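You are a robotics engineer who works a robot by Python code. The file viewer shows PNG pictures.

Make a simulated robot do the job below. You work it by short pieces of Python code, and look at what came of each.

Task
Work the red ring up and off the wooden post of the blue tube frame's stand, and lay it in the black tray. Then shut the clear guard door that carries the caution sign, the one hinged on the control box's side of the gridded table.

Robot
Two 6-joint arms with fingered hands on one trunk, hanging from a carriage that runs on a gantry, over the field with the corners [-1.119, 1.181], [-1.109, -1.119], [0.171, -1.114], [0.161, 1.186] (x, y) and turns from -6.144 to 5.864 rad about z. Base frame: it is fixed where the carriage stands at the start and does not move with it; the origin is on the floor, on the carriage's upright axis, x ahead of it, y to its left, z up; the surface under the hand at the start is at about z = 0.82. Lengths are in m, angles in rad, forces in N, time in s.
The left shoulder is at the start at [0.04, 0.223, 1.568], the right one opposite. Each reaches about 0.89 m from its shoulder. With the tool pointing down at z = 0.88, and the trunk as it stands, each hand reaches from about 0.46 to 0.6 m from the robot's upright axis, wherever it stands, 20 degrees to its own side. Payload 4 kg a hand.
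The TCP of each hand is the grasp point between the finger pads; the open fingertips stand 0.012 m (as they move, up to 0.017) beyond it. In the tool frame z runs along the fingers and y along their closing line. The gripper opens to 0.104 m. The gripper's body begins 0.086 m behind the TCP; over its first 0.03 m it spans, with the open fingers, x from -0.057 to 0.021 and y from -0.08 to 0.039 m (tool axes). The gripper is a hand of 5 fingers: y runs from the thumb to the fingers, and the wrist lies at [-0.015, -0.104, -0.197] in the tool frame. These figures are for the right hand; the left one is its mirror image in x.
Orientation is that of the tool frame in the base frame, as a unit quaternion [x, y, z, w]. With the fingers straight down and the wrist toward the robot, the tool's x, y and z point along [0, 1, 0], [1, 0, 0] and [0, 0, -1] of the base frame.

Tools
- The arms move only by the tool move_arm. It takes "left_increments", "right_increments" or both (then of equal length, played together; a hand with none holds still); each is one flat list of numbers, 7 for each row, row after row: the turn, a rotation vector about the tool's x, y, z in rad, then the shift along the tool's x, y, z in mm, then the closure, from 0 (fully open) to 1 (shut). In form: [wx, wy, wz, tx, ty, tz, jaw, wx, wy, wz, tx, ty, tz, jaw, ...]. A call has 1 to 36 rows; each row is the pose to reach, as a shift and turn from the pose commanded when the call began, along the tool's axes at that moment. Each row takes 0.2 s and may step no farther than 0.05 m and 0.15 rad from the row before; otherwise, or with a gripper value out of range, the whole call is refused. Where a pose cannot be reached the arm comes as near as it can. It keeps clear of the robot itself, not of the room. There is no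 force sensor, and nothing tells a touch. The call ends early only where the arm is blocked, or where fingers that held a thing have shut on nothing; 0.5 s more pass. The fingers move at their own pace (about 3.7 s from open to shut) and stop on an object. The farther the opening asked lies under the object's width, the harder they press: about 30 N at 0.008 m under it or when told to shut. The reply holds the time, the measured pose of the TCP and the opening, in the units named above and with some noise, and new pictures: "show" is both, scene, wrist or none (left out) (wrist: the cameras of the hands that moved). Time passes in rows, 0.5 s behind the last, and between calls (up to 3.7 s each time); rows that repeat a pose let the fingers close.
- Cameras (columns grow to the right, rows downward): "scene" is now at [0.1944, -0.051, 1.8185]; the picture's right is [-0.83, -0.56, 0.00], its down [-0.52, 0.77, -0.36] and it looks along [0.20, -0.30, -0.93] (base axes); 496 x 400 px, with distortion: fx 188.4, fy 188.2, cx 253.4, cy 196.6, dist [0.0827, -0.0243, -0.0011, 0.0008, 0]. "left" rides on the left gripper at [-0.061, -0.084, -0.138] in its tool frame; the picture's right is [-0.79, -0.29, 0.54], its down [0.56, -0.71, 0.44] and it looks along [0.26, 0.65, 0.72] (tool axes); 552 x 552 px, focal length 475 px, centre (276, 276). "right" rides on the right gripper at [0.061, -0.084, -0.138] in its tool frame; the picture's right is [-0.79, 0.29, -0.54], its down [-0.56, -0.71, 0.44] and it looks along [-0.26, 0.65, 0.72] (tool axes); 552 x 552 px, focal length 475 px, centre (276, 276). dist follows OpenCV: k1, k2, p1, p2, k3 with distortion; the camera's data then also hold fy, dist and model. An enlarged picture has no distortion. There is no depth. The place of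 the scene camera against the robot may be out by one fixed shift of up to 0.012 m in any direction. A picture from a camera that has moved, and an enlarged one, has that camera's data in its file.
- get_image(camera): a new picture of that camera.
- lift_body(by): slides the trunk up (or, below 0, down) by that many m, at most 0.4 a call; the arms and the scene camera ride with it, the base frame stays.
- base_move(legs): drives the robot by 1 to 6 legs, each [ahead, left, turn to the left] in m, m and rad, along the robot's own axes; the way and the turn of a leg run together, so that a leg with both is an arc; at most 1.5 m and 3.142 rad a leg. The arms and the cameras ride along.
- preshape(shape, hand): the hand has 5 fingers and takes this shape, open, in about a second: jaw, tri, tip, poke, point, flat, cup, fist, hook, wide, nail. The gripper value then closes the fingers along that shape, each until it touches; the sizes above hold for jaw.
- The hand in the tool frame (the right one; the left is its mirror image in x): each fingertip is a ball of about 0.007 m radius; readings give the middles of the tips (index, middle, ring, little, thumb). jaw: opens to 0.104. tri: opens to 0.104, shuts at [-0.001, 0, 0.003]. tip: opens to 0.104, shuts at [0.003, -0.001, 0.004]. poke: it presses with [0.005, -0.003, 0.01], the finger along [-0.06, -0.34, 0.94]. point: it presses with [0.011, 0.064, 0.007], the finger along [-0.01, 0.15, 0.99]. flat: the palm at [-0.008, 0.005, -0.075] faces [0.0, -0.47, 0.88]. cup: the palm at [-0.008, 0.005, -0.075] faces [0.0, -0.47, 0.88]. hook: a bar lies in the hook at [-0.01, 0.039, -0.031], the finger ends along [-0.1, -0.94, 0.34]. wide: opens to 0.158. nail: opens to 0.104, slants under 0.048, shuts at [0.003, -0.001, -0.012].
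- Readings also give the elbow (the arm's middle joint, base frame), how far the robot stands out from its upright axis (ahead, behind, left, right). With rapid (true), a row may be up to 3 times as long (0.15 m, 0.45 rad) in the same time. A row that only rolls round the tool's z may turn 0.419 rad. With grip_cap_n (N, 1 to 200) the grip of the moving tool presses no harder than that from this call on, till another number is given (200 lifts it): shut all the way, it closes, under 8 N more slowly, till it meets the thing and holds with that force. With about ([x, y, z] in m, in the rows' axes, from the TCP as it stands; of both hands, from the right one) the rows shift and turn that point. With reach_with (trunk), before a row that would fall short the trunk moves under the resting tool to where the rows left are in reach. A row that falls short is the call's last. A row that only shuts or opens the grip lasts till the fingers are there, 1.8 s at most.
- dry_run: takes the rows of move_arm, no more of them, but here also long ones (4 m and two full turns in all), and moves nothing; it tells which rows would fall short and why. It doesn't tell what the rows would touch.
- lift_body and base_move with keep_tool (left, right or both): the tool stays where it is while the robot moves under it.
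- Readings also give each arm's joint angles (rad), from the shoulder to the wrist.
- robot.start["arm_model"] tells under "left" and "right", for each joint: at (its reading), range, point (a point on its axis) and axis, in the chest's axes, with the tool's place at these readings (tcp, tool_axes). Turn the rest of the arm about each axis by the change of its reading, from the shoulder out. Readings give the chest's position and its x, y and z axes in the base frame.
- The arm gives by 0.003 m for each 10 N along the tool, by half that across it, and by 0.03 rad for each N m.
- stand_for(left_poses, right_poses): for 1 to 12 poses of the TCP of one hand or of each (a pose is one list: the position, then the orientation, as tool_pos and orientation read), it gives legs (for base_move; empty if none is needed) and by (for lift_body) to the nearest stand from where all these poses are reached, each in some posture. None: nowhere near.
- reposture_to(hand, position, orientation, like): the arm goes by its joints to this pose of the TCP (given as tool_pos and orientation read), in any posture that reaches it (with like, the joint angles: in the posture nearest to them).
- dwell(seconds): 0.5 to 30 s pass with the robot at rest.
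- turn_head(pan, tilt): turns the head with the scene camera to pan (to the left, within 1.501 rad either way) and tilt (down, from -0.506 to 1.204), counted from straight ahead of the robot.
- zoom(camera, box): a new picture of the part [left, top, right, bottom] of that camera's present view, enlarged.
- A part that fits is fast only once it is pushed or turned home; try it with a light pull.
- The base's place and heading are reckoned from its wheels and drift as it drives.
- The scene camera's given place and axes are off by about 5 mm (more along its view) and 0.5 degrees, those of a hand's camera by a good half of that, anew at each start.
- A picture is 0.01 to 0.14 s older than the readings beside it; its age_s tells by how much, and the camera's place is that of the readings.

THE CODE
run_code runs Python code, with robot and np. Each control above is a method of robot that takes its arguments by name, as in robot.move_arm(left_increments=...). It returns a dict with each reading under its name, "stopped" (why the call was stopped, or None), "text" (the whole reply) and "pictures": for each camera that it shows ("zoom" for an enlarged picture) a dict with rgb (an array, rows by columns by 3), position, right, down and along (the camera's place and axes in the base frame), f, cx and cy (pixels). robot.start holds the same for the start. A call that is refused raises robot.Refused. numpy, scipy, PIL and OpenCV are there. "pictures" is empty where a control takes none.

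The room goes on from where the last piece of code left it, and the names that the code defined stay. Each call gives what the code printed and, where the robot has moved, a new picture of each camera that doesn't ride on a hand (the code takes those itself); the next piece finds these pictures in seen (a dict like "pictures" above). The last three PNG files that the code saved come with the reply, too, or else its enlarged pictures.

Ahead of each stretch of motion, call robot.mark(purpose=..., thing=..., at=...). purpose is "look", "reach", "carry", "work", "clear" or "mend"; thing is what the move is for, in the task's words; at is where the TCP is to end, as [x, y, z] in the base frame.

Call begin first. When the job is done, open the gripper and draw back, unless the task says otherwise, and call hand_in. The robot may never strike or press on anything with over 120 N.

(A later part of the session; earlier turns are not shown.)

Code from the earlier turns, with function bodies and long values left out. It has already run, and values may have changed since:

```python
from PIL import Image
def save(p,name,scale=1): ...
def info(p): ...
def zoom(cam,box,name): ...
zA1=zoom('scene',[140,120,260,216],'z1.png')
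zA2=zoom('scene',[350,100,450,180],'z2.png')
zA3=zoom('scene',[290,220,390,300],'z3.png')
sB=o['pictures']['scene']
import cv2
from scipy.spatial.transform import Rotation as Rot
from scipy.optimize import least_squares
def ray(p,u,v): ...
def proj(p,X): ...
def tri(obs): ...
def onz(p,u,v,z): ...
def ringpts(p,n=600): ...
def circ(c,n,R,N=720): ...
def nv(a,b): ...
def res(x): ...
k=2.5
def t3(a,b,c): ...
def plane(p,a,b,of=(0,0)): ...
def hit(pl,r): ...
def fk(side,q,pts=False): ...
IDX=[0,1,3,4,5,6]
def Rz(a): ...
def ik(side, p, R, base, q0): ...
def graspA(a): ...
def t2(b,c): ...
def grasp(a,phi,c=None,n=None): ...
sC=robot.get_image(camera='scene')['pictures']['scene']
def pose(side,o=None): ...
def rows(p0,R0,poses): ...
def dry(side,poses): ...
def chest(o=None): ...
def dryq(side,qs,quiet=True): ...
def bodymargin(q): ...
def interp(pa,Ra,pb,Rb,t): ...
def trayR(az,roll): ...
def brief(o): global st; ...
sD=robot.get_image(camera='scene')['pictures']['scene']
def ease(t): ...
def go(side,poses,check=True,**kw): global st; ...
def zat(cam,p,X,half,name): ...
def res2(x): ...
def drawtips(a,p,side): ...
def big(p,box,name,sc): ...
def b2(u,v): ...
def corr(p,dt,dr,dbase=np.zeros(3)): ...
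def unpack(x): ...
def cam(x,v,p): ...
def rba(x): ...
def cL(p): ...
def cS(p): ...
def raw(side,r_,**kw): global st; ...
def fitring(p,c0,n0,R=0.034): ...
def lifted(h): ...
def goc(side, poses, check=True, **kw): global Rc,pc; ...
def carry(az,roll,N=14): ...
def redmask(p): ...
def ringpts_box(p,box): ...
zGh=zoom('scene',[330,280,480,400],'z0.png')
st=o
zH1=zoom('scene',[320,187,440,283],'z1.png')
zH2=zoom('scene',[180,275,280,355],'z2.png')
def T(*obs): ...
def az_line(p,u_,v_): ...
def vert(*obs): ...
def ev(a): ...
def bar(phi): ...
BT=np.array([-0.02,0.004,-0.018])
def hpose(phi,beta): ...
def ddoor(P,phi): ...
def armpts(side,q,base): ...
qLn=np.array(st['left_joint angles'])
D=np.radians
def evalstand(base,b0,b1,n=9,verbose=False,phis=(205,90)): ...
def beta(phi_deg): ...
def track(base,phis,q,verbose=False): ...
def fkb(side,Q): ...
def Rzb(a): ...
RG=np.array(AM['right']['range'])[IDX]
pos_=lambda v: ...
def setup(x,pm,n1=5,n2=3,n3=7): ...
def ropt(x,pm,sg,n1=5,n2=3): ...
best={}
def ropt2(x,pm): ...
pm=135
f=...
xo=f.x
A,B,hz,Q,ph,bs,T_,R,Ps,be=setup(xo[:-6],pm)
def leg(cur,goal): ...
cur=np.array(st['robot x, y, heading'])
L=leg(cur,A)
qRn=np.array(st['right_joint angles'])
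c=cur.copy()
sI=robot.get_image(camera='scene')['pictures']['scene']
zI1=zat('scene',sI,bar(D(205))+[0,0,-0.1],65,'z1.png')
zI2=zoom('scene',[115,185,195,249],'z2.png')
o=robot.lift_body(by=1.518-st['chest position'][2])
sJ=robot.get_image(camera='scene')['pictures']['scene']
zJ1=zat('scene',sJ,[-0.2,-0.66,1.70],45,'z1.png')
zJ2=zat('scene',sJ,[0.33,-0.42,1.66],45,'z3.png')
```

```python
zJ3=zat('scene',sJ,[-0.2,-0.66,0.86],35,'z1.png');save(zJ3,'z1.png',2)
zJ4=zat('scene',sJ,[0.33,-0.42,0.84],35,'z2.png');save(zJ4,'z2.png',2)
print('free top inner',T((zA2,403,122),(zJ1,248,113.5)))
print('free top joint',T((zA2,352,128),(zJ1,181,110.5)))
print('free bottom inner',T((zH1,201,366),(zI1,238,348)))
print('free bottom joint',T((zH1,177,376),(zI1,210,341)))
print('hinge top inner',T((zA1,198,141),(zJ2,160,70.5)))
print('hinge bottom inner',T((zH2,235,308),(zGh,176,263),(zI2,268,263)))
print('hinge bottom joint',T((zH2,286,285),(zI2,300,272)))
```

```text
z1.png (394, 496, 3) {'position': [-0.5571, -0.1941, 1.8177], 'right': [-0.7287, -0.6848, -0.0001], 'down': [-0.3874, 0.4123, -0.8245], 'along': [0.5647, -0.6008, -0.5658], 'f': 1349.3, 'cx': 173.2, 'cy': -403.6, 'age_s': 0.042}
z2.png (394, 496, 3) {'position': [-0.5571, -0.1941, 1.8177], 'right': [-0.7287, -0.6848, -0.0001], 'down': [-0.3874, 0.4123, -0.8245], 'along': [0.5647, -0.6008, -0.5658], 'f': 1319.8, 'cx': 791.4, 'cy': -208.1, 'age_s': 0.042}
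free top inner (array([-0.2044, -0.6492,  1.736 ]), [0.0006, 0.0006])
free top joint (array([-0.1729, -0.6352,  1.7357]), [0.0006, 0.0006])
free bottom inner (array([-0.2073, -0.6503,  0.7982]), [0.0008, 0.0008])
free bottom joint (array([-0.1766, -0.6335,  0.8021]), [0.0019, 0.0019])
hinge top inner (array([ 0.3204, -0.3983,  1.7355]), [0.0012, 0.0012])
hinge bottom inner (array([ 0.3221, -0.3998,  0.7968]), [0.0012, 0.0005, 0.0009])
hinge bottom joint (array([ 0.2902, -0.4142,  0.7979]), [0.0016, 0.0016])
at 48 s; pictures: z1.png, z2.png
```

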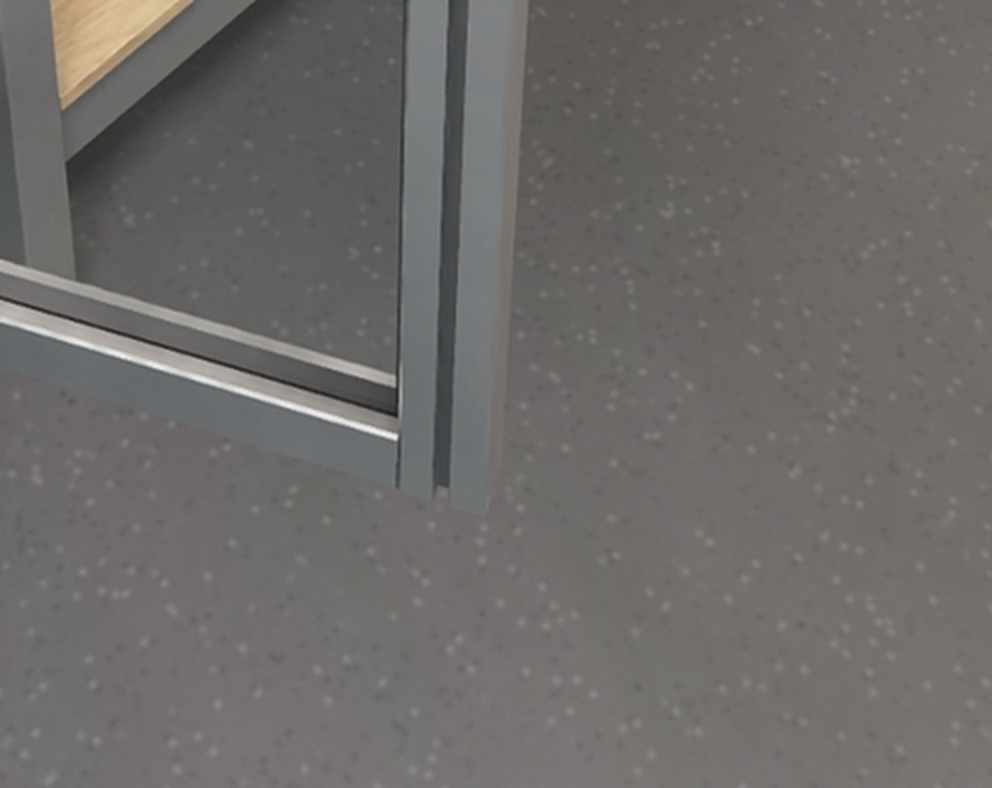

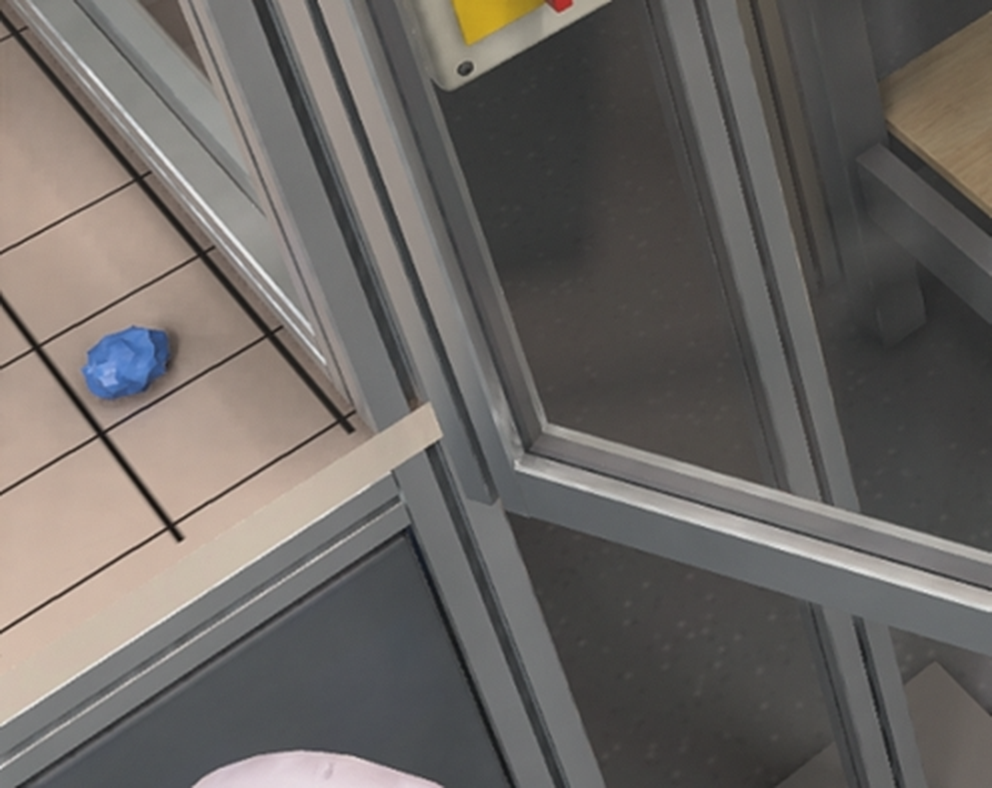

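```python
print(T((zJ3,243,257),(zI1,238,348)),onz(cS(zJ3),243,257,0.798),T((zJ4,235,249),(zI2,268,263)),onz(cS(zJ4),235,249,0.798))
PH0=np.arctan2(-0.650+0.399,-0.206-0.3212)%(2*np.pi);print(np.degrees(PH0))
H=np.array([0.3212,-0.399])+0.027*ev(PH0+np.pi/2);print(H)
def door(X,phi=None):
    phi=PH0 if phi is None else phi;d=np.array(X)[:2]-H;return np.array([d@ev(phi),d@ev(phi+np.pi/2),X[2]])
plr=(np.r_[H+0.5665*ev(PH0),0],np.r_[ev(PH0),0])
for p,u_,v_ in [(zA3,264,187),(zH1,257,50),(zA3,233,269),(zH1,207,167),(zH1,232,110)]: print(door(hit(plr,ray(cS(p),u_,v_))))
BR,BM,BZ=0.5665,0.044,1.081
def basenow(): b=st['robot x, y, heading'];return (b[0],b[1]-0.001,b[2],st['chest position'][2])
HP=np.array([[0,0,0.012],[0.024,0.074,0.011],[-0.061,0.074,0],[0,-0.068,0.011],[0.08,-0.1,-0.138],[0.024,0.04,-0.1],[-0.06,0.04,-0.1]])
def clear(q,base,phi):
    T_,R=fk('right',q);M=Rz(base[2]);o_=np.array([base[0],base[1],base[3]])
    return M@T_+o_,ddoor((HP@R.T+T_)@M.T+o_,phi).min(),ddoor(armpts('right',q,base),phi).min()-0.06
base=basenow();qRn=np.array(st['right_joint angles'])
ph_,Rh=hpose(PH0,D(62));qs=np.zeros(7);qs[IDX]=xo[-6:]
qpre,e=ik('right',ph_-0.08*Rh[:,2],Rh,base,qs);print(qpre,e,ph_-0.08*Rh[:,2])
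for t in np.linspace(0,1,11): print(round(t,1),*[np.round(v,3) for v in clear(qRn*(1-t)+qpre*t,base,PH0)])
print(dryq('right',[qRn*(1-t)+qpre*t for t in np.linspace(0,1,31)[1:]]))
```

```text
(array([-0.2071, -0.6502,  0.797 ]), [0.0002, 0.0002]) [-0.2076 -0.6499  0.798 ] (array([ 0.3144, -0.3973,  0.8029]), [0.0001, 0.0001]) [ 0.3187 -0.3984  0.798 ]
205.4591263051042
[ 0.3328 -0.4234]
[0.5665 0.0397 1.1453]
[0.5665 0.0417 1.147 ]
[0.5665 0.0373 1.0223]
[0.5665 0.0391 1.0195]
[0.5665 0.0399 1.0853]
[-0.5184  0.7391  0.      0.3322  0.6536  1.3639  2.2414] 0.004673258621372739 [-0.1999 -0.7541  1.101 ]
0.0 [-0.249 -0.121  1.255] 0.445 0.394
0.1 [-0.2   -0.094  1.196] 0.433 0.394
0.2 [-0.166 -0.083  1.124] 0.411 0.38
0.3 [-0.145 -0.096  1.048] 0.373 0.349
0.4 [-0.133 -0.138  0.976] 0.318 0.302
0.5 [-0.127 -0.209  0.92 ] 0.246 0.238
0.6 [-0.127 -0.308  0.888] 0.16 0.163
0.7 [-0.132 -0.426  0.887] 0.067 0.077
0.8 [-0.145 -0.55   0.924] 0.0 0.012
0.9 [-0.168 -0.664  0.999] 0.0 0.07
1.0 [-0.201 -0.752  1.103] 0.049 0.15
None
at 48 s; pictures: scene
```

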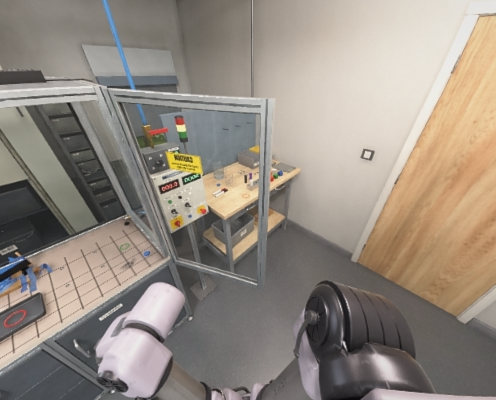

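```python
BR,BM,BZ=0.5665,0.040,1.083
def hp(phi,beta,bt):
    z=np.r_[ev(phi-np.pi/2-beta),0];x=np.array([0,0,1.]);R=np.stack([x,np.cross(z,x),z],1)
    return bar(phi)-R@np.array(bt),R
B0=D(64)
ppre,Rpre=hp(PH0,B0,[-0.02,-0.004,0.048]);qpre,e=ik('right',ppre,Rpre,base,qs);print(qpre,e,ppre,clear(qpre,base,PH0))
HP=np.array([[0,0,0.012],[0.024,0.05,0.0],[-0.061,0.05,0],[0,-0.035,0.011],[0.08,-0.1,-0.138],[0.024,0.045,-0.1],[-0.06,0.045,-0.1],[-0.06,0,0],[0,-0.055,-0.07],[0.024,0.05,-0.05],[-0.06,0.05,-0.05]])
M=Rz(base[2]);o_=np.array([base[0],base[1],base[3]]);n=13
def rp(x):
    Q=np.vstack([qRn[IDX],x.reshape(-1,6),qpre[IDX]]);T_,R,Ps=fkb('right',Q)
    pts=(np.einsum('nij,kj->nki',R,HP)+T_[:,None])@M.T+o_
    dd_=ddoor(pts.reshape(-1,3),PH0).reshape(len(Q),-1);dw=ddoor(Ps[:,4]@M.T+o_,PH0)
    need=np.linspace(0.13,0.055,len(Q))[:,None]
    return np.r_[0.5*np.diff(Q,axis=0).ravel(),2*np.diff(Q,2,axis=0).ravel(),4*np.diff(T_,axis=0).ravel(),12*np.diff(T_,2,axis=0).ravel(),0.8*np.diff(R,axis=0).ravel(),40*pos_(need-dd_)[1:-1].ravel(),40*pos_(0.13-dw),
        10*pos_(RG[:,0]+0.12-Q[1:-1]).ravel(),10*pos_(Q[1:-1]-RG[:,1]+0.12).ravel(),10*pos_(np.interp(Q[1:,0],[-0.3,0,0.4],[0.03,-0.09,-0.2])+0.03-Q[1:,1])]
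f=least_squares(rp,np.linspace(qRn[IDX],qpre[IDX],n+2)[1:-1].ravel(),max_nfev=80)
Qp=np.vstack([qRn[IDX],f.x.reshape(-1,6),qpre[IDX]])
from scipy.interpolate import CubicSpline
sp=CubicSpline(np.linspace(0,1,len(Qp)),Qp);tt=np.linspace(0,1,400);T_,R,_=fkb('right',sp(tt))
ds=np.maximum(np.linalg.norm(np.diff(T_,axis=0),axis=1)/0.05,(Rot.from_matrix(R[:-1]).inv()*Rot.from_matrix(R[1:])).magnitude()/0.15);S=np.r_[0,np.cumsum(ds)];print('rows min',S[-1])
N=int(np.ceil(S[-1]*1.35));ts=np.interp([ease((i+1)/N)*S[-1] for i in range(N)],S,tt)
def full(q6): q=np.zeros(7);q[IDX]=q6;return q
p0,R0=pose('right');off=p0-(M@fk('right',qRn)[0]+o_);print('model offset',off)
reach=[]
for i,t in enumerate(ts):
    q=full(sp(t));T1,R1=fk('right',q);reach.append((M@T1+o_+off*(1-t),M@R1,0.63))
    if i%2: print(np.round(q[IDX],2),*[np.round(v,3) for v in clear(q,base,PH0)])
print(N);d=dry('right',reach+[(*hp(D(a),D(b),BT),1) for a,b in [(205.4,64),(196,54),(188,46),(179,38),(170,30),(161,23),(152,16),(143,8),(135,0)]][:36-N])
```

```text
[-0.6561  0.768   0.      0.6011  0.8096  1.2464  2.1068] 4.018100371353985e-10 [-0.1883 -0.743   1.103 ] (array([-0.1883, -0.743 ,  1.103 ]), np.float64(0.032811133120668634), np.float64(0.13415231747485107))
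rows min 17.584717913009257
model offset [-0.0001 -0.0036  0.0005]
[ 0.13 -0.11  2.35 -0.09 -1.76 -0.  ] [-0.25  -0.135  1.212] 0.422 0.375
[-0.13  0.02  2.35  0.04 -1.44  0.19] [-0.257 -0.157  1.156] 0.395 0.347
[-0.42  0.21  2.29  0.16 -0.99  0.42] [-0.274 -0.19   1.094] 0.357 0.306
[-0.69  0.41  2.13  0.26 -0.44  0.66] [-0.3   -0.244  1.038] 0.303 0.248
[-0.88  0.54  1.91  0.34  0.09  0.87] [-0.324 -0.32   1.003] 0.23 0.195
[-0.99  0.58  1.69  0.42  0.51  1.06] [-0.341 -0.409  0.993] 0.15 0.166
[-1.03  0.59  1.46  0.5   0.84  1.24] [-0.35  -0.499  0.998] 0.106 0.169
[-1.02  0.6   1.23  0.59  1.08  1.44] [-0.347 -0.586  1.013] 0.088 0.191
[-0.96  0.63  1.01  0.69  1.23  1.67] [-0.325 -0.661  1.036] 0.067 0.206
[-0.86  0.68  0.81  0.76  1.29  1.87] [-0.28  -0.71   1.062] 0.062 0.19
[-0.75  0.73  0.68  0.79  1.28  2.01] [-0.229 -0.733  1.085] 0.047 0.16
[-0.66  0.77  0.6   0.81  1.25  2.11] [-0.188 -0.743  1.103] 0.034 0.134
24
right hand would fall short: row 11 (row 11: the arm can't take that pose from this posture; short by 0.027 m and 0.087 rad; another posture of the arm reaches the last pose; with reach_with the robot looks for a place from which the rows are in reach)
right fingertips at the last pose, as now bent (base frame): [[-0.043, -0.073, 1.114], [-0.041, -0.073, 1.093], [-0.044, -0.076, 1.072], [-0.06, -0.086, 1.048], [-0.126, 0.009, 1.103]]
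at 48 s; pictures: scene
```

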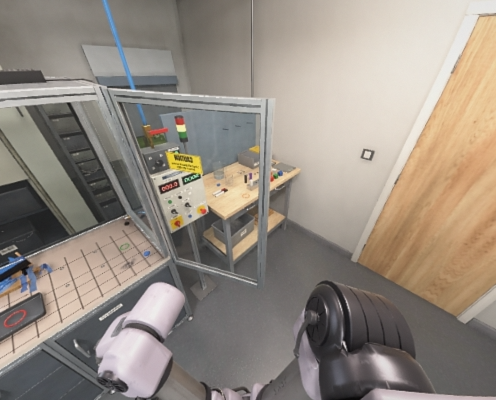

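```python
i0=12;qm=full(sp(ts[i0]));print(qm)
mc=min(min(clear(qRn*(1-t)+qm*t,base,PH0)[1:]) for t in np.linspace(0,1,21));print('clearance',mc)
assert mc>0.1
robot.mark(purpose='reach',thing='handle of the clear guard door',at=[float(v) for v in hp(PH0,B0,BT)[0]])
o=robot.reposture_to(hand='right',position=[float(v) for v in reach[i0][0]],orientation=[float(v) for v in Rot.from_matrix(reach[i0][1]).as_quat()],like=[float(v) for v in qm]);brief(o)
pc,Rc=reach[i0][0].copy(),reach[i0][1].copy()
if o['stopped'] is None and np.abs(np.array(o['right_joint angles'])-qm).max()<0.2 and np.linalg.norm(pose('right')[0]-pc)<0.005:
    S0=np.interp(ts[i0],tt,S);N2=12
    rest=[]
    for t in np.interp([S0+ease((i+1)/N2)*(S[-1]-S0) for i in range(N2)],S,tt):
        T1,R1=fk('right',full(sp(t)));rest.append((M@T1+o_+off*(1-t),M@R1,0.63))
    o=goc('right',rest,show='wrist',grip_cap_n=15)
    if o:
        r1=o['pictures']['right'];save(r1,'r.png',2)
        sK=robot.get_image(camera='scene')['pictures']['scene'];zK=zat('scene',sK,ppre,30,'z1.png');save(zK,'z1.png',2)
```

```text
[-1.0152  0.5864  0.      1.5737  0.4606  0.6838  1.1461]
clearance 0.11940649948441254
t: 52.0
left_tool_pos: [-0.5199, 0.3294, 1.2526]
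left_orientation: [0.283, 0.959, -0.033, -0.008]
left_width: 0.0505
left_fingertips: [[-0.0087, 0.033, 0.004], [0.0103, 0.0335, 0.0045], [0.0262, -0.0067, -0.0552], [0.0422, -0.0109, -0.0622], [-0.0001, -0.0338, 0.0033]]
left_joint angles: [0.494, -0.065, 0.0, 1.976, -0.248, -1.904, 0.182]
left_elbow: [-0.6996, 0.0779, 1.2299]
right_tool_pos: [-0.3477, -0.4559, 0.9945]
right_orientation: [0.597, 0.64, 0.392, -0.284]
right_width: 0.104
right_fingertips: [[0.0114, 0.0581, 0.0026], [-0.0099, 0.0583, 0.004], [-0.0315, 0.0587, 0.0001], [-0.0549, 0.055, -0.0176], [-0.0001, -0.0586, 0.0017]]
right_joint angles: [-1.016, 0.59, 0.0, 1.574, 0.457, 0.684, 1.147]
right_elbow: [-0.6342, -0.6593, 1.3417]
trunk travel left (down, up): [-0.691, 0.109]
robot x, y, heading: [-0.7503, -0.2196, 0.685]
stands out: [0.591, 0.268, 0.35, 0.533]
chest position: [-0.7485, -0.2219, 1.5169]
head pan, tilt: [-1.497, 0.602]
stopped: None
t: 54.8
right_tool_pos: [-0.1865, -0.7445, 1.1035]
right_orientation: [0.637, 0.308, 0.636, -0.308]
right_width: 0.0394
right_shape: jaw
right_fingertips: [[0.0082, 0.0257, 0.0042], [-0.0103, 0.0274, 0.0042], [-0.0279, 0.0273, 0.0006], [-0.0487, 0.0271, -0.0121], [0.0006, -0.0271, 0.0023]]
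right_joint angles: [-0.637, 0.766, 0.0, 0.578, 0.787, 1.25, 2.121]
right_elbow: [-0.5247, -0.6301, 1.2982]
right joints allow a turn about the tool's z of: [0.873, 0.0]
robot x, y, heading: [-0.7503, -0.2196, 0.685]
stands out: [0.591, 0.163, 0.35, 0.829]
chest position: [-0.7485, -0.2219, 1.5169]
stopped: None
aim [-0.1883 -0.743   1.103 ]
z1.png (394, 496, 3) {'position': [-0.5571, -0.194, 1.8177], 'right': [-0.7287, -0.6848, -0.0001], 'down': [-0.3875, 0.4124, -0.8245], 'along': [0.5646, -0.6008, -0.5659], 'f': 1563.0, 'cx': 78.5, 'cy': -160.6, 'age_s': 0.041}
at 55 s; pictures: scene, r.png, z1.png
```

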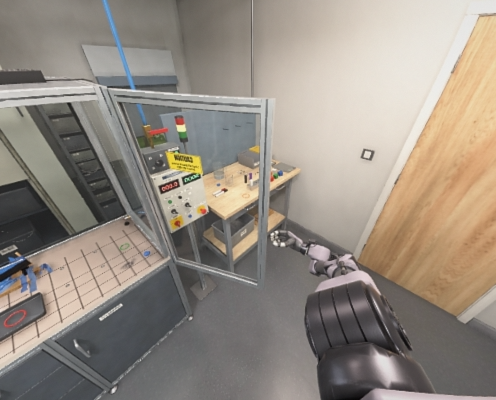

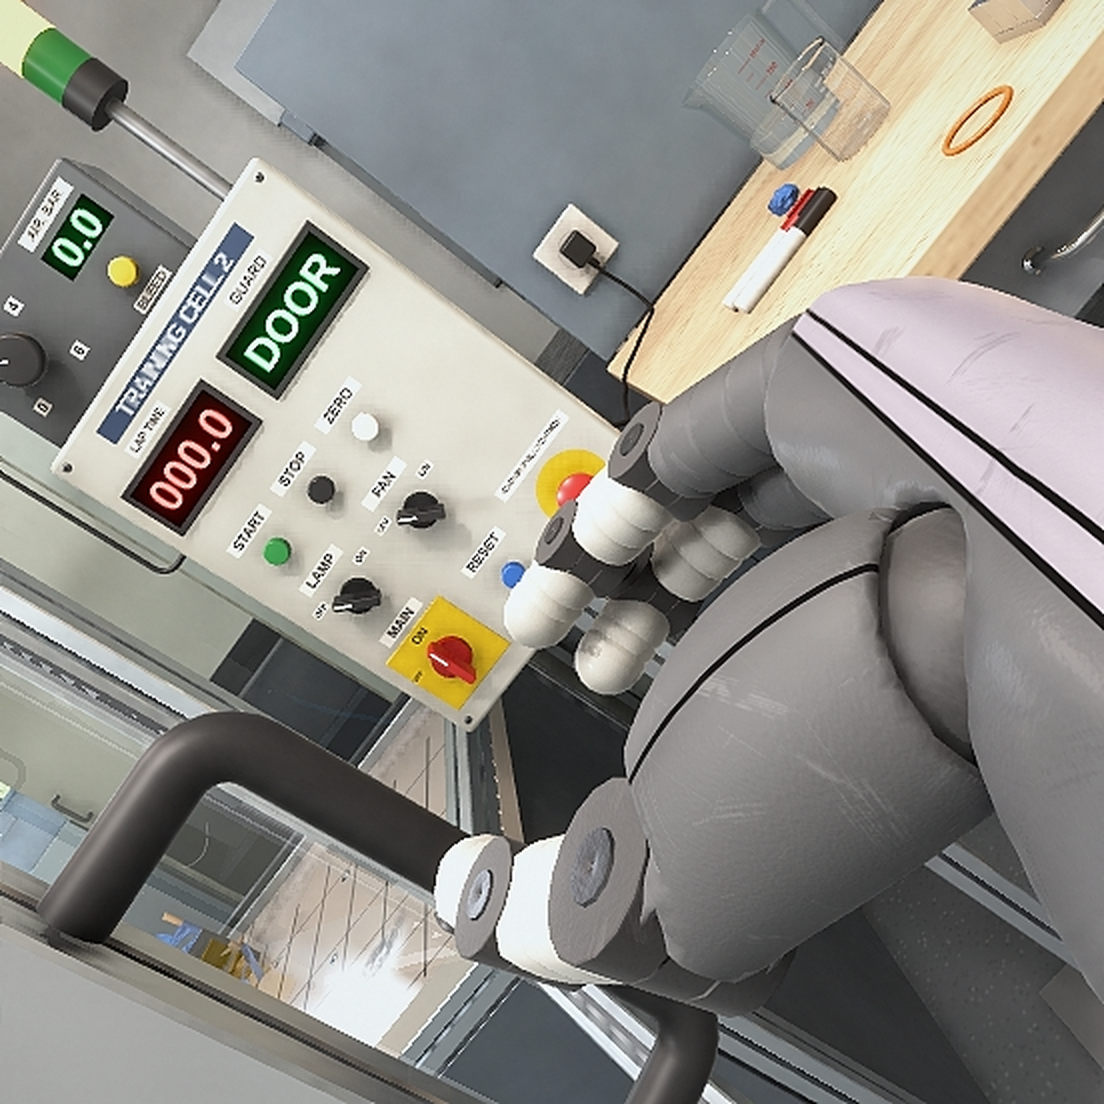

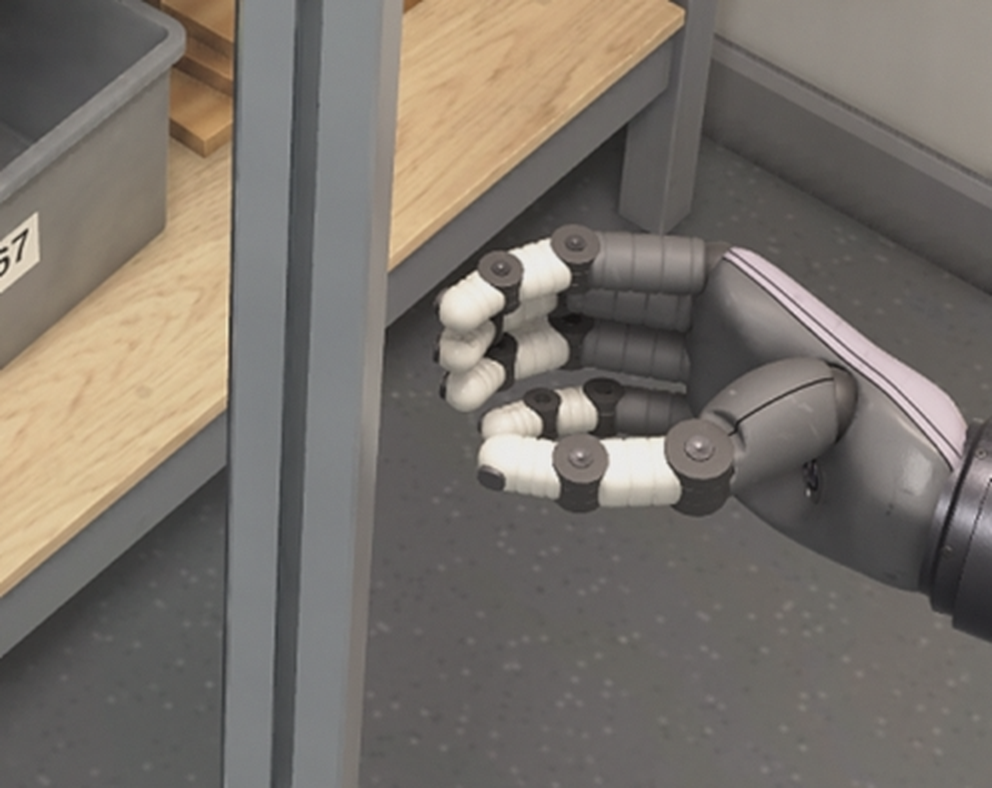

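```python
def dpt(a,m,z,phi): return np.r_[H+a*ev(phi)+m*ev(phi+np.pi/2),z]
def drawdoor(p,phi,name,sc=2):
    a=cv2.resize(p['rgb'],None,fx=sc,fy=sc,interpolation=cv2.INTER_CUBIC)
    def line(X,Y,col):
        Z=np.linspace(X,Y,80);Z=Z[(Z-p['position'])@p['along']>0.03]
        if len(Z):
            for q in (proj(p,Z)+.5)*sc-.5:
                if abs(q).max()<5000: cv2.circle(a,tuple(int(round(k)) for k in q),1,col,-1)
    line(dpt(BR,BM,1.016,phi),dpt(BR,BM,1.15,phi),(255,255,0))
    for z in (1.016,1.15): line(dpt(BR,0,z,phi),dpt(BR,BM,z,phi),(255,255,0))
    for r_,m_ in ((0.584,0),(0.584,-0.027),(0.549,0)): line(dpt(r_,m_,0.9,phi),dpt(r_,m_,1.3,phi),(0,255,0))
    p0,R0=pose('right')
    for t in st['right_fingertips']:
        X=p0+R0@np.array(t);q=(proj(p,X)[0]+.5)*sc-.5;rr=sc*0.007*p['f']/((X-p['position'])@p['along'])
        cv2.circle(a,tuple(int(round(k)) for k in q),int(round(rr)),(0,255,255),1)
    Image.fromarray(a).save(name)
drawdoor(r1,PH0,'r.png');drawdoor(cS(zK),PH0,'z1.png')
```

```text
at 55 s; pictures: r.png, z1.png
```

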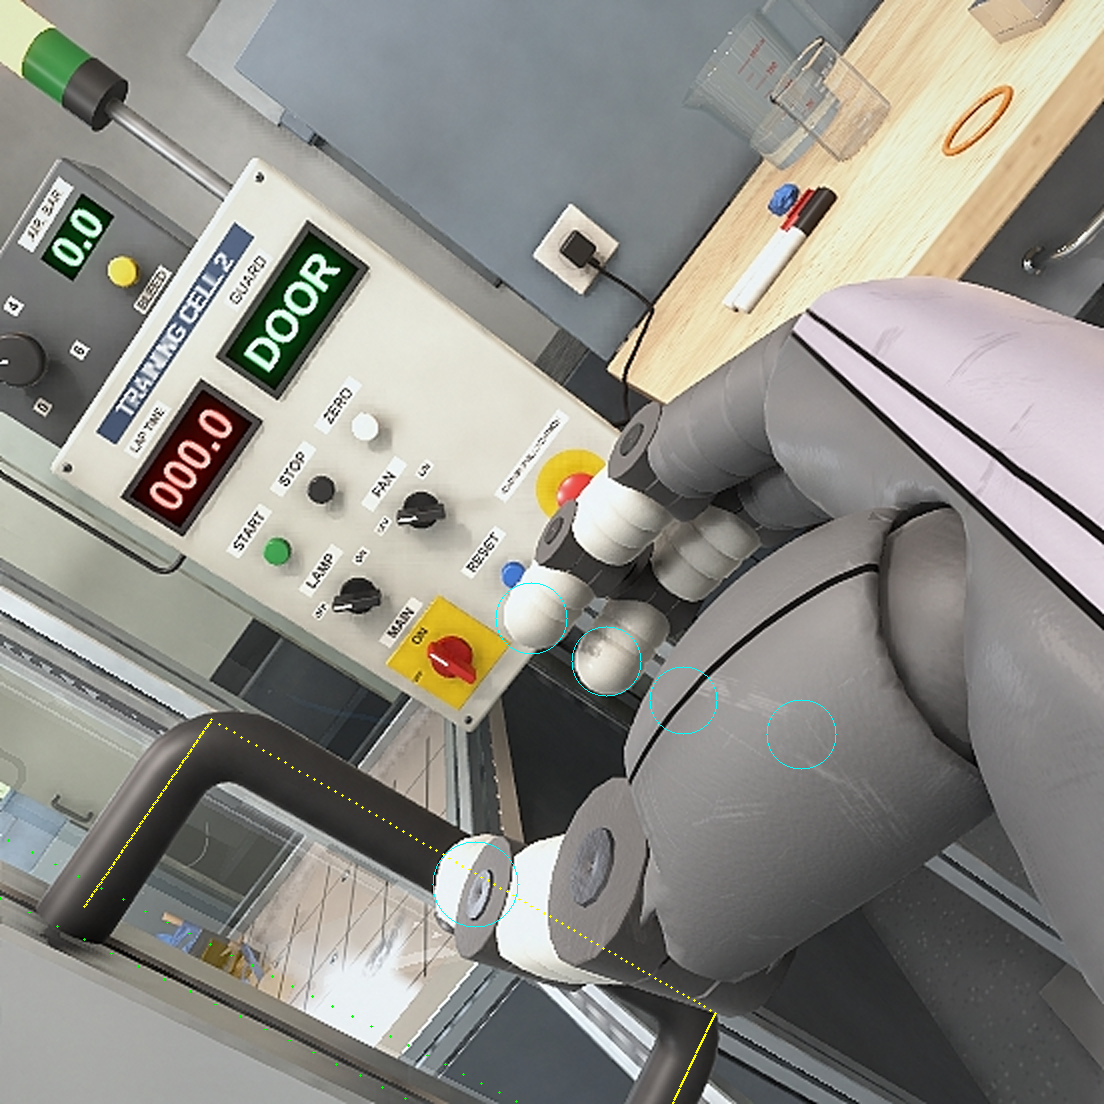

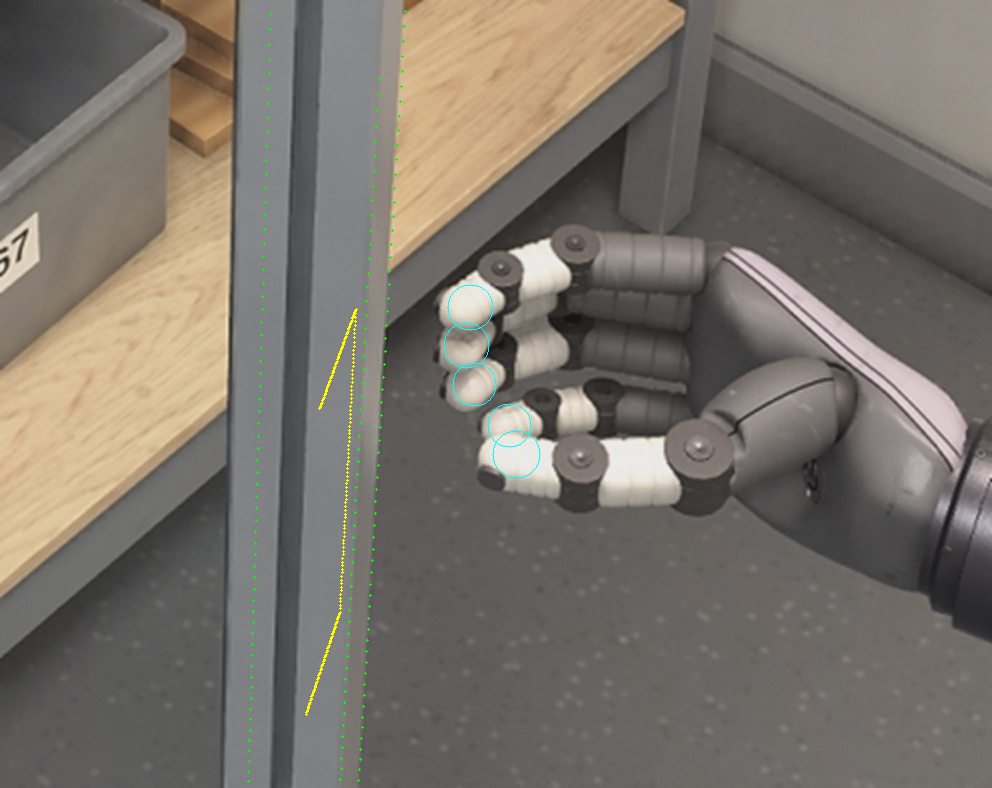

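```python
BM=0.038;BT=np.array([-0.02,0.003,-0.016])
seq=[(-0.005,0.040,0.66),(-0.004,0.029,0.68),(-0.003,0.017,0.70),(-0.002,0.006,0.70),(-0.001,-0.004,0.72),(0.0,-0.011,0.78),(0.002,-0.015,0.85),(0.003,-0.016,0.92),(0.003,-0.016,1)]
o=goc('right',[(*hp(PH0,B0,[-0.02,y_,z_]),j) for y_,z_,j in seq],show='wrist',grip_cap_n=10)
def look(phi,half=35):
    global r2,sK,zK
    r2=st['pictures'].get('right') or robot.get_image(camera='right')['pictures']['right'];drawdoor(r2,phi,'r.png')
    sK=robot.get_image(camera='scene')['pictures']['scene'];zK=zat('scene',sK,bar(phi),half,'z1.png');drawdoor(cS(zK),phi,'z1.png')
look(PH0)
```

```text
t: 58.2
right_tool_pos: [-0.1542, -0.6873, 1.1027]
right_orientation: [0.638, 0.308, 0.636, -0.307]
right_width: 0.0
right_shape: jaw
right_fingertips: [[0.0056, 0.0043, 0.0041], [-0.0095, 0.0027, 0.0013], [-0.0257, 0.0003, 0.0016], [-0.0455, 0.0098, -0.0125], [-0.0001, -0.0056, 0.0026]]
right_joint angles: [-0.799, 0.846, 0.0, 1.011, 1.047, 1.077, 1.824]
right_elbow: [-0.5265, -0.6585, 1.3339]
right joints allow a turn about the tool's z of: [0.524, -0.175]
robot x, y, heading: [-0.7503, -0.2196, 0.685]
stands out: [0.591, 0.18, 0.35, 0.798]
chest position: [-0.7484, -0.222, 1.5169]
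stopped: None
aim [-0.1547 -0.6868  1.103 ]
z1.png (394, 496, 3) {'position': [-0.5571, -0.1941, 1.8178], 'right': [-0.7287, -0.6848, -0.0001], 'down': [-0.3874, 0.4123, -0.8246], 'along': [0.5647, -0.6008, -0.5658], 'f': 1340.1, 'cx': 166.3, 'cy': -144.1, 'age_s': 0.048}
at 58 s; pictures: scene, r.png, z1.png
```

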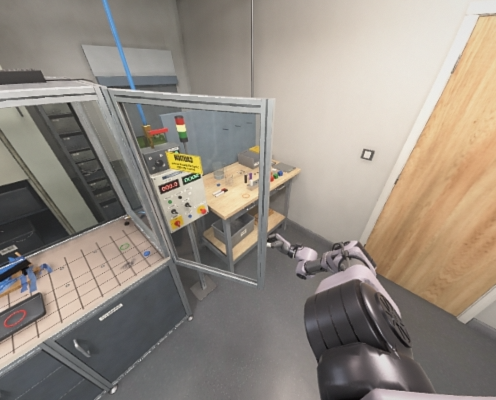

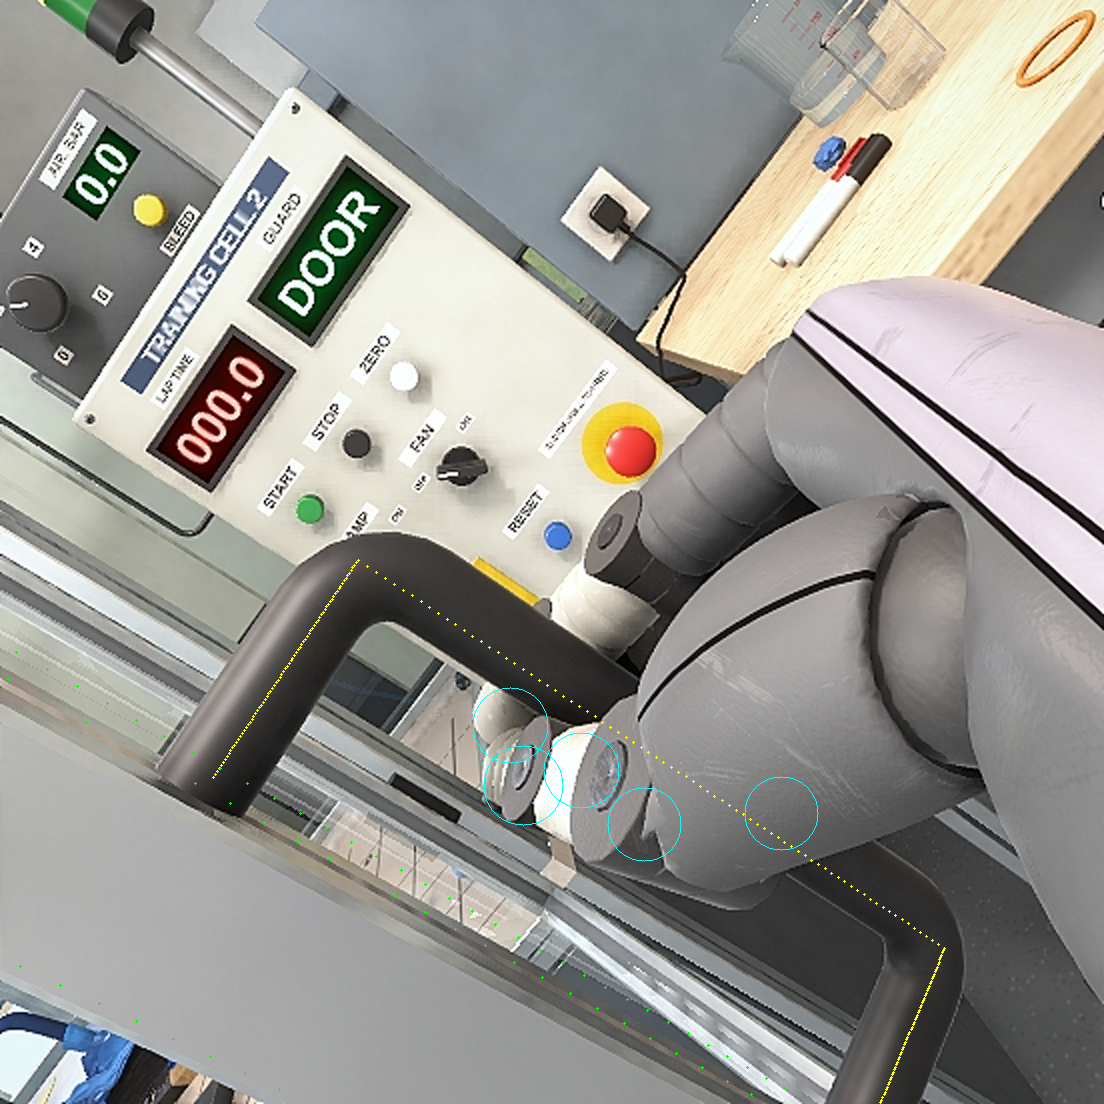

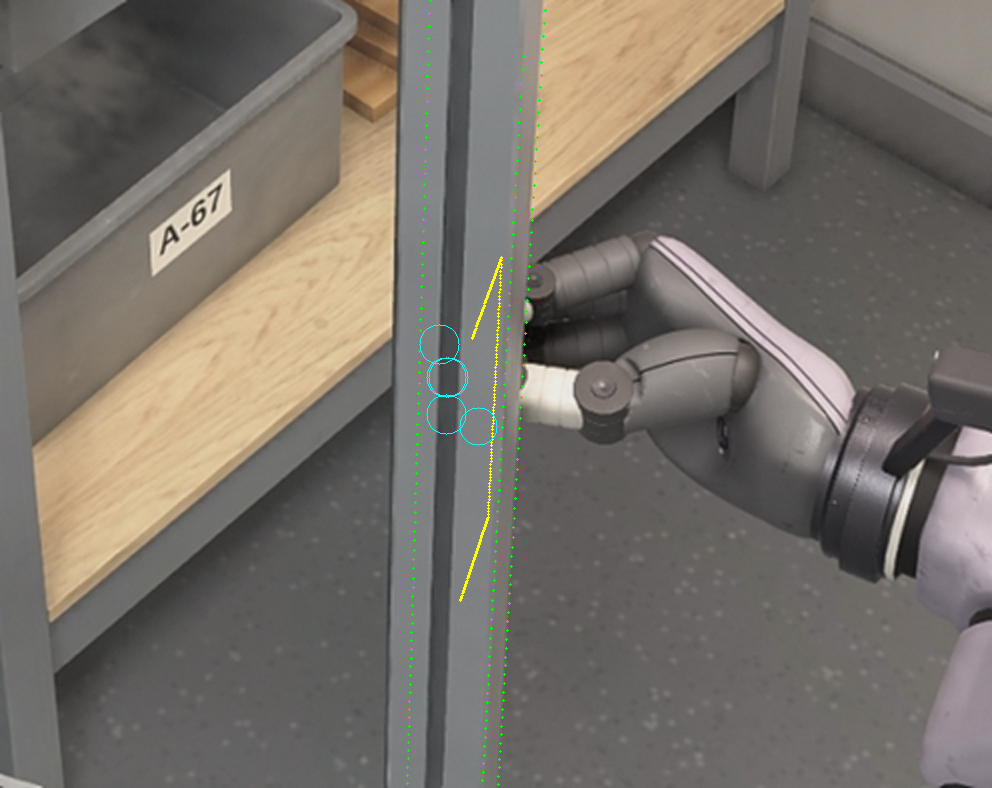

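```python
def beta(pd): return D(np.interp(pd,[90,135,152,170,188,205.5],[-13,2,17,31,47,64]))
def dpose(pd,j=1):
    bt=[-0.02,0.003,np.interp(pd,[195,205.5],[-0.019,-0.016])]
    return (*hp(D(pd),beta(pd),bt),j)
P0=np.degrees(PH0)
robot.mark(purpose='work',thing='clear guard door',at=[float(v) for v in dpose(90)[0]])
dry('right',[dpose(a) for a in np.linspace(P0,135,20)[1:]])
N=15
o=goc('right',[dpose(P0+(176-P0)*(0.5*ease((i+1)/N)+0.5*(3*((i+1)/N)**2-2*((i+1)/N)**3))) for i in range(N)],show='wrist',grip_cap_n=20)
look(D(176))
```

```text
every row is in reach
right fingertips at the last pose, as now bent (base frame): [[-0.077, -0.034, 1.111], [-0.079, -0.035, 1.095], [-0.082, -0.033, 1.079], [-0.084, -0.05, 1.06], [-0.085, -0.028, 1.105]]
t: 61.7
right_tool_pos: [-0.2244, -0.405, 1.1031]
right_orientation: [0.641, 0.294, 0.643, -0.298]
right_width: 0.0
right_shape: jaw
right_fingertips: [[0.0065, 0.0035, 0.0047], [-0.01, 0.0009, 0.002], [-0.0257, 0.0003, 0.0016], [-0.0453, 0.0096, -0.0123], [0.0001, -0.0035, 0.0024]]
right_joint angles: [-0.859, 0.621, 0.0, 1.967, 1.515, 0.862, 0.712]
right_elbow: [-0.6029, -0.6459, 1.3109]
right joints allow a turn about the tool's z of: [0.873, -3.665]
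robot x, y, heading: [-0.7503, -0.2196, 0.685]
stands out: [0.591, 0.229, 0.35, 0.531]
chest position: [-0.7485, -0.222, 1.5169]
stopped: None
aim [-0.225  -0.4053  1.103 ]
z1.png (394, 496, 3) {'position': [-0.5572, -0.1941, 1.8178], 'right': [-0.7287, -0.6848, 0.0], 'down': [-0.3875, 0.4124, -0.8245], 'along': [0.5646, -0.6008, -0.5658], 'f': 1354.0, 'cx': 399.2, 'cy': -507.8, 'age_s': 0.054}
at 62 s; pictures: scene, r.png, z1.png
```

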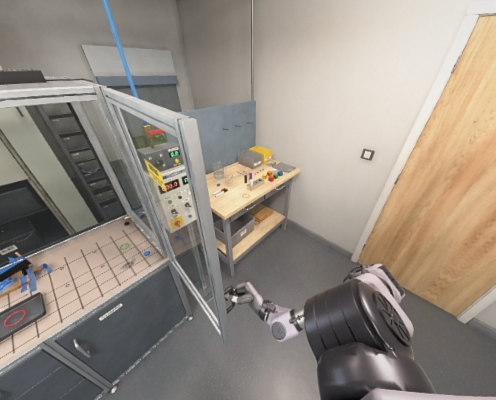

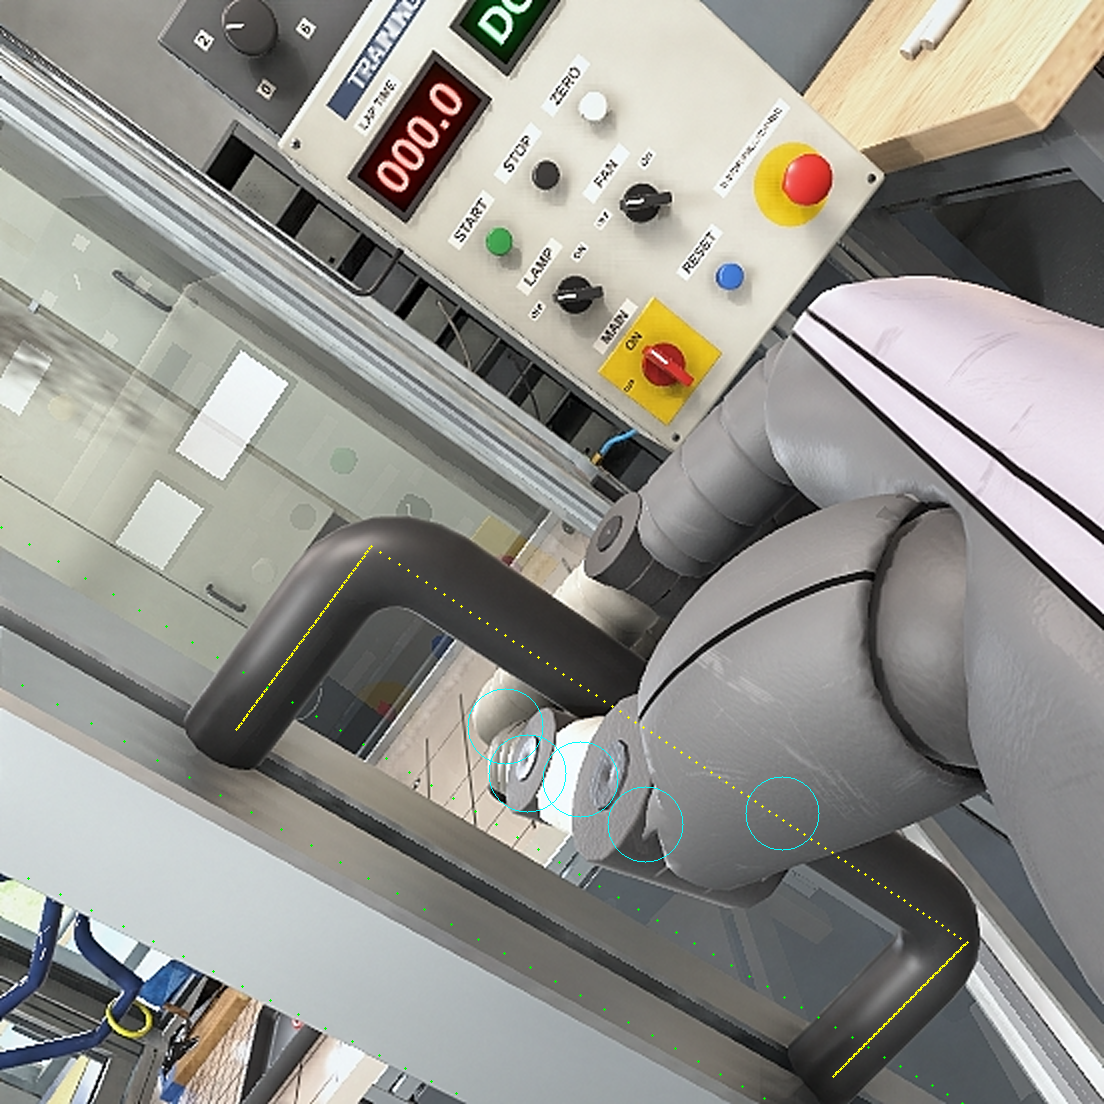

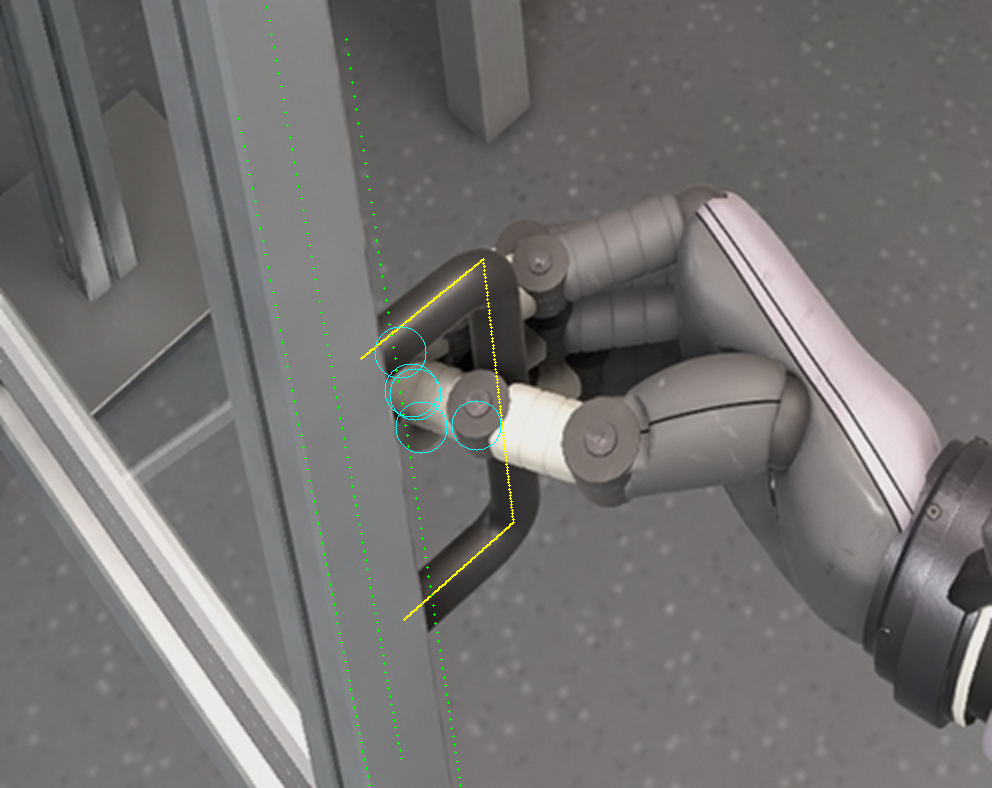

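```python
def ease2(t): return 0.25*t+0.75*(3*t*t-2*t**3)
N=18
o=goc('right',[dpose(176+(135-176)*ease2((i+1)/N)) for i in range(N)],show='wrist')
look(D(135))
Bst=np.array([-0.505,0.115]);dB=np.r_[Bst-np.array(st['robot x, y, heading'][:2]),0];print(dB)
dry('right',[(pc-dB*t,Rc,1) for t in np.linspace(0,1,13)[1:]]+[(dpose(a)[0]-dB,dpose(a)[1],1) for a in np.linspace(135,88,16)[1:]]);
```

```text
t: 65.7
right_tool_pos: [-0.0822, -0.0343, 1.103]
right_orientation: [0.656, 0.259, 0.659, -0.261]
right_width: 0.0
right_shape: jaw
right_fingertips: [[0.0058, 0.0041, 0.0035], [-0.01, 0.0009, 0.002], [-0.0257, 0.0003, 0.0016], [-0.0451, 0.0083, -0.0136], [0.0001, -0.0035, 0.0024]]
right_joint angles: [0.162, -0.093, 0.0, 1.398, 1.459, 0.59, 0.026]
right_elbow: [-0.5335, -0.2921, 1.1849]
right joints allow a turn about the tool's z of: [0.873, -1.396]
robot x, y, heading: [-0.7503, -0.2196, 0.685]
stands out: [0.651, 0.094, 0.35, 0.324]
chest position: [-0.7483, -0.2224, 1.5168]
stopped: None
aim [-0.0828 -0.0345  1.103 ]
z1.png (394, 496, 3) {'position': [-0.557, -0.1943, 1.8177], 'right': [-0.7288, -0.6848, 0.0001], 'down': [-0.3872, 0.4119, -0.8249], 'along': [0.5648, -0.6012, -0.5653], 'f': 1403.1, 'cx': 1288.9, 'cy': -958.2, 'age_s': 0.028}
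[0.2453 0.3346 0.    ]
right hand would fall short: row 27 (row 27: the arm is stretched; short by 0.003 m and 0.0 rad; the last pose is in reach with the trunk moved by -0.1 m; with reach_with the robot looks for a place from which the rows are in reach)
right fingertips at the last pose, as now bent (base frame): [[0.091, -0.188, 1.109], [0.088, -0.185, 1.093], [0.087, -0.184, 1.077], [0.075, -0.196, 1.058], [0.088, -0.18, 1.103]]
at 66 s; pictures: scene, r.png, z1.png
```

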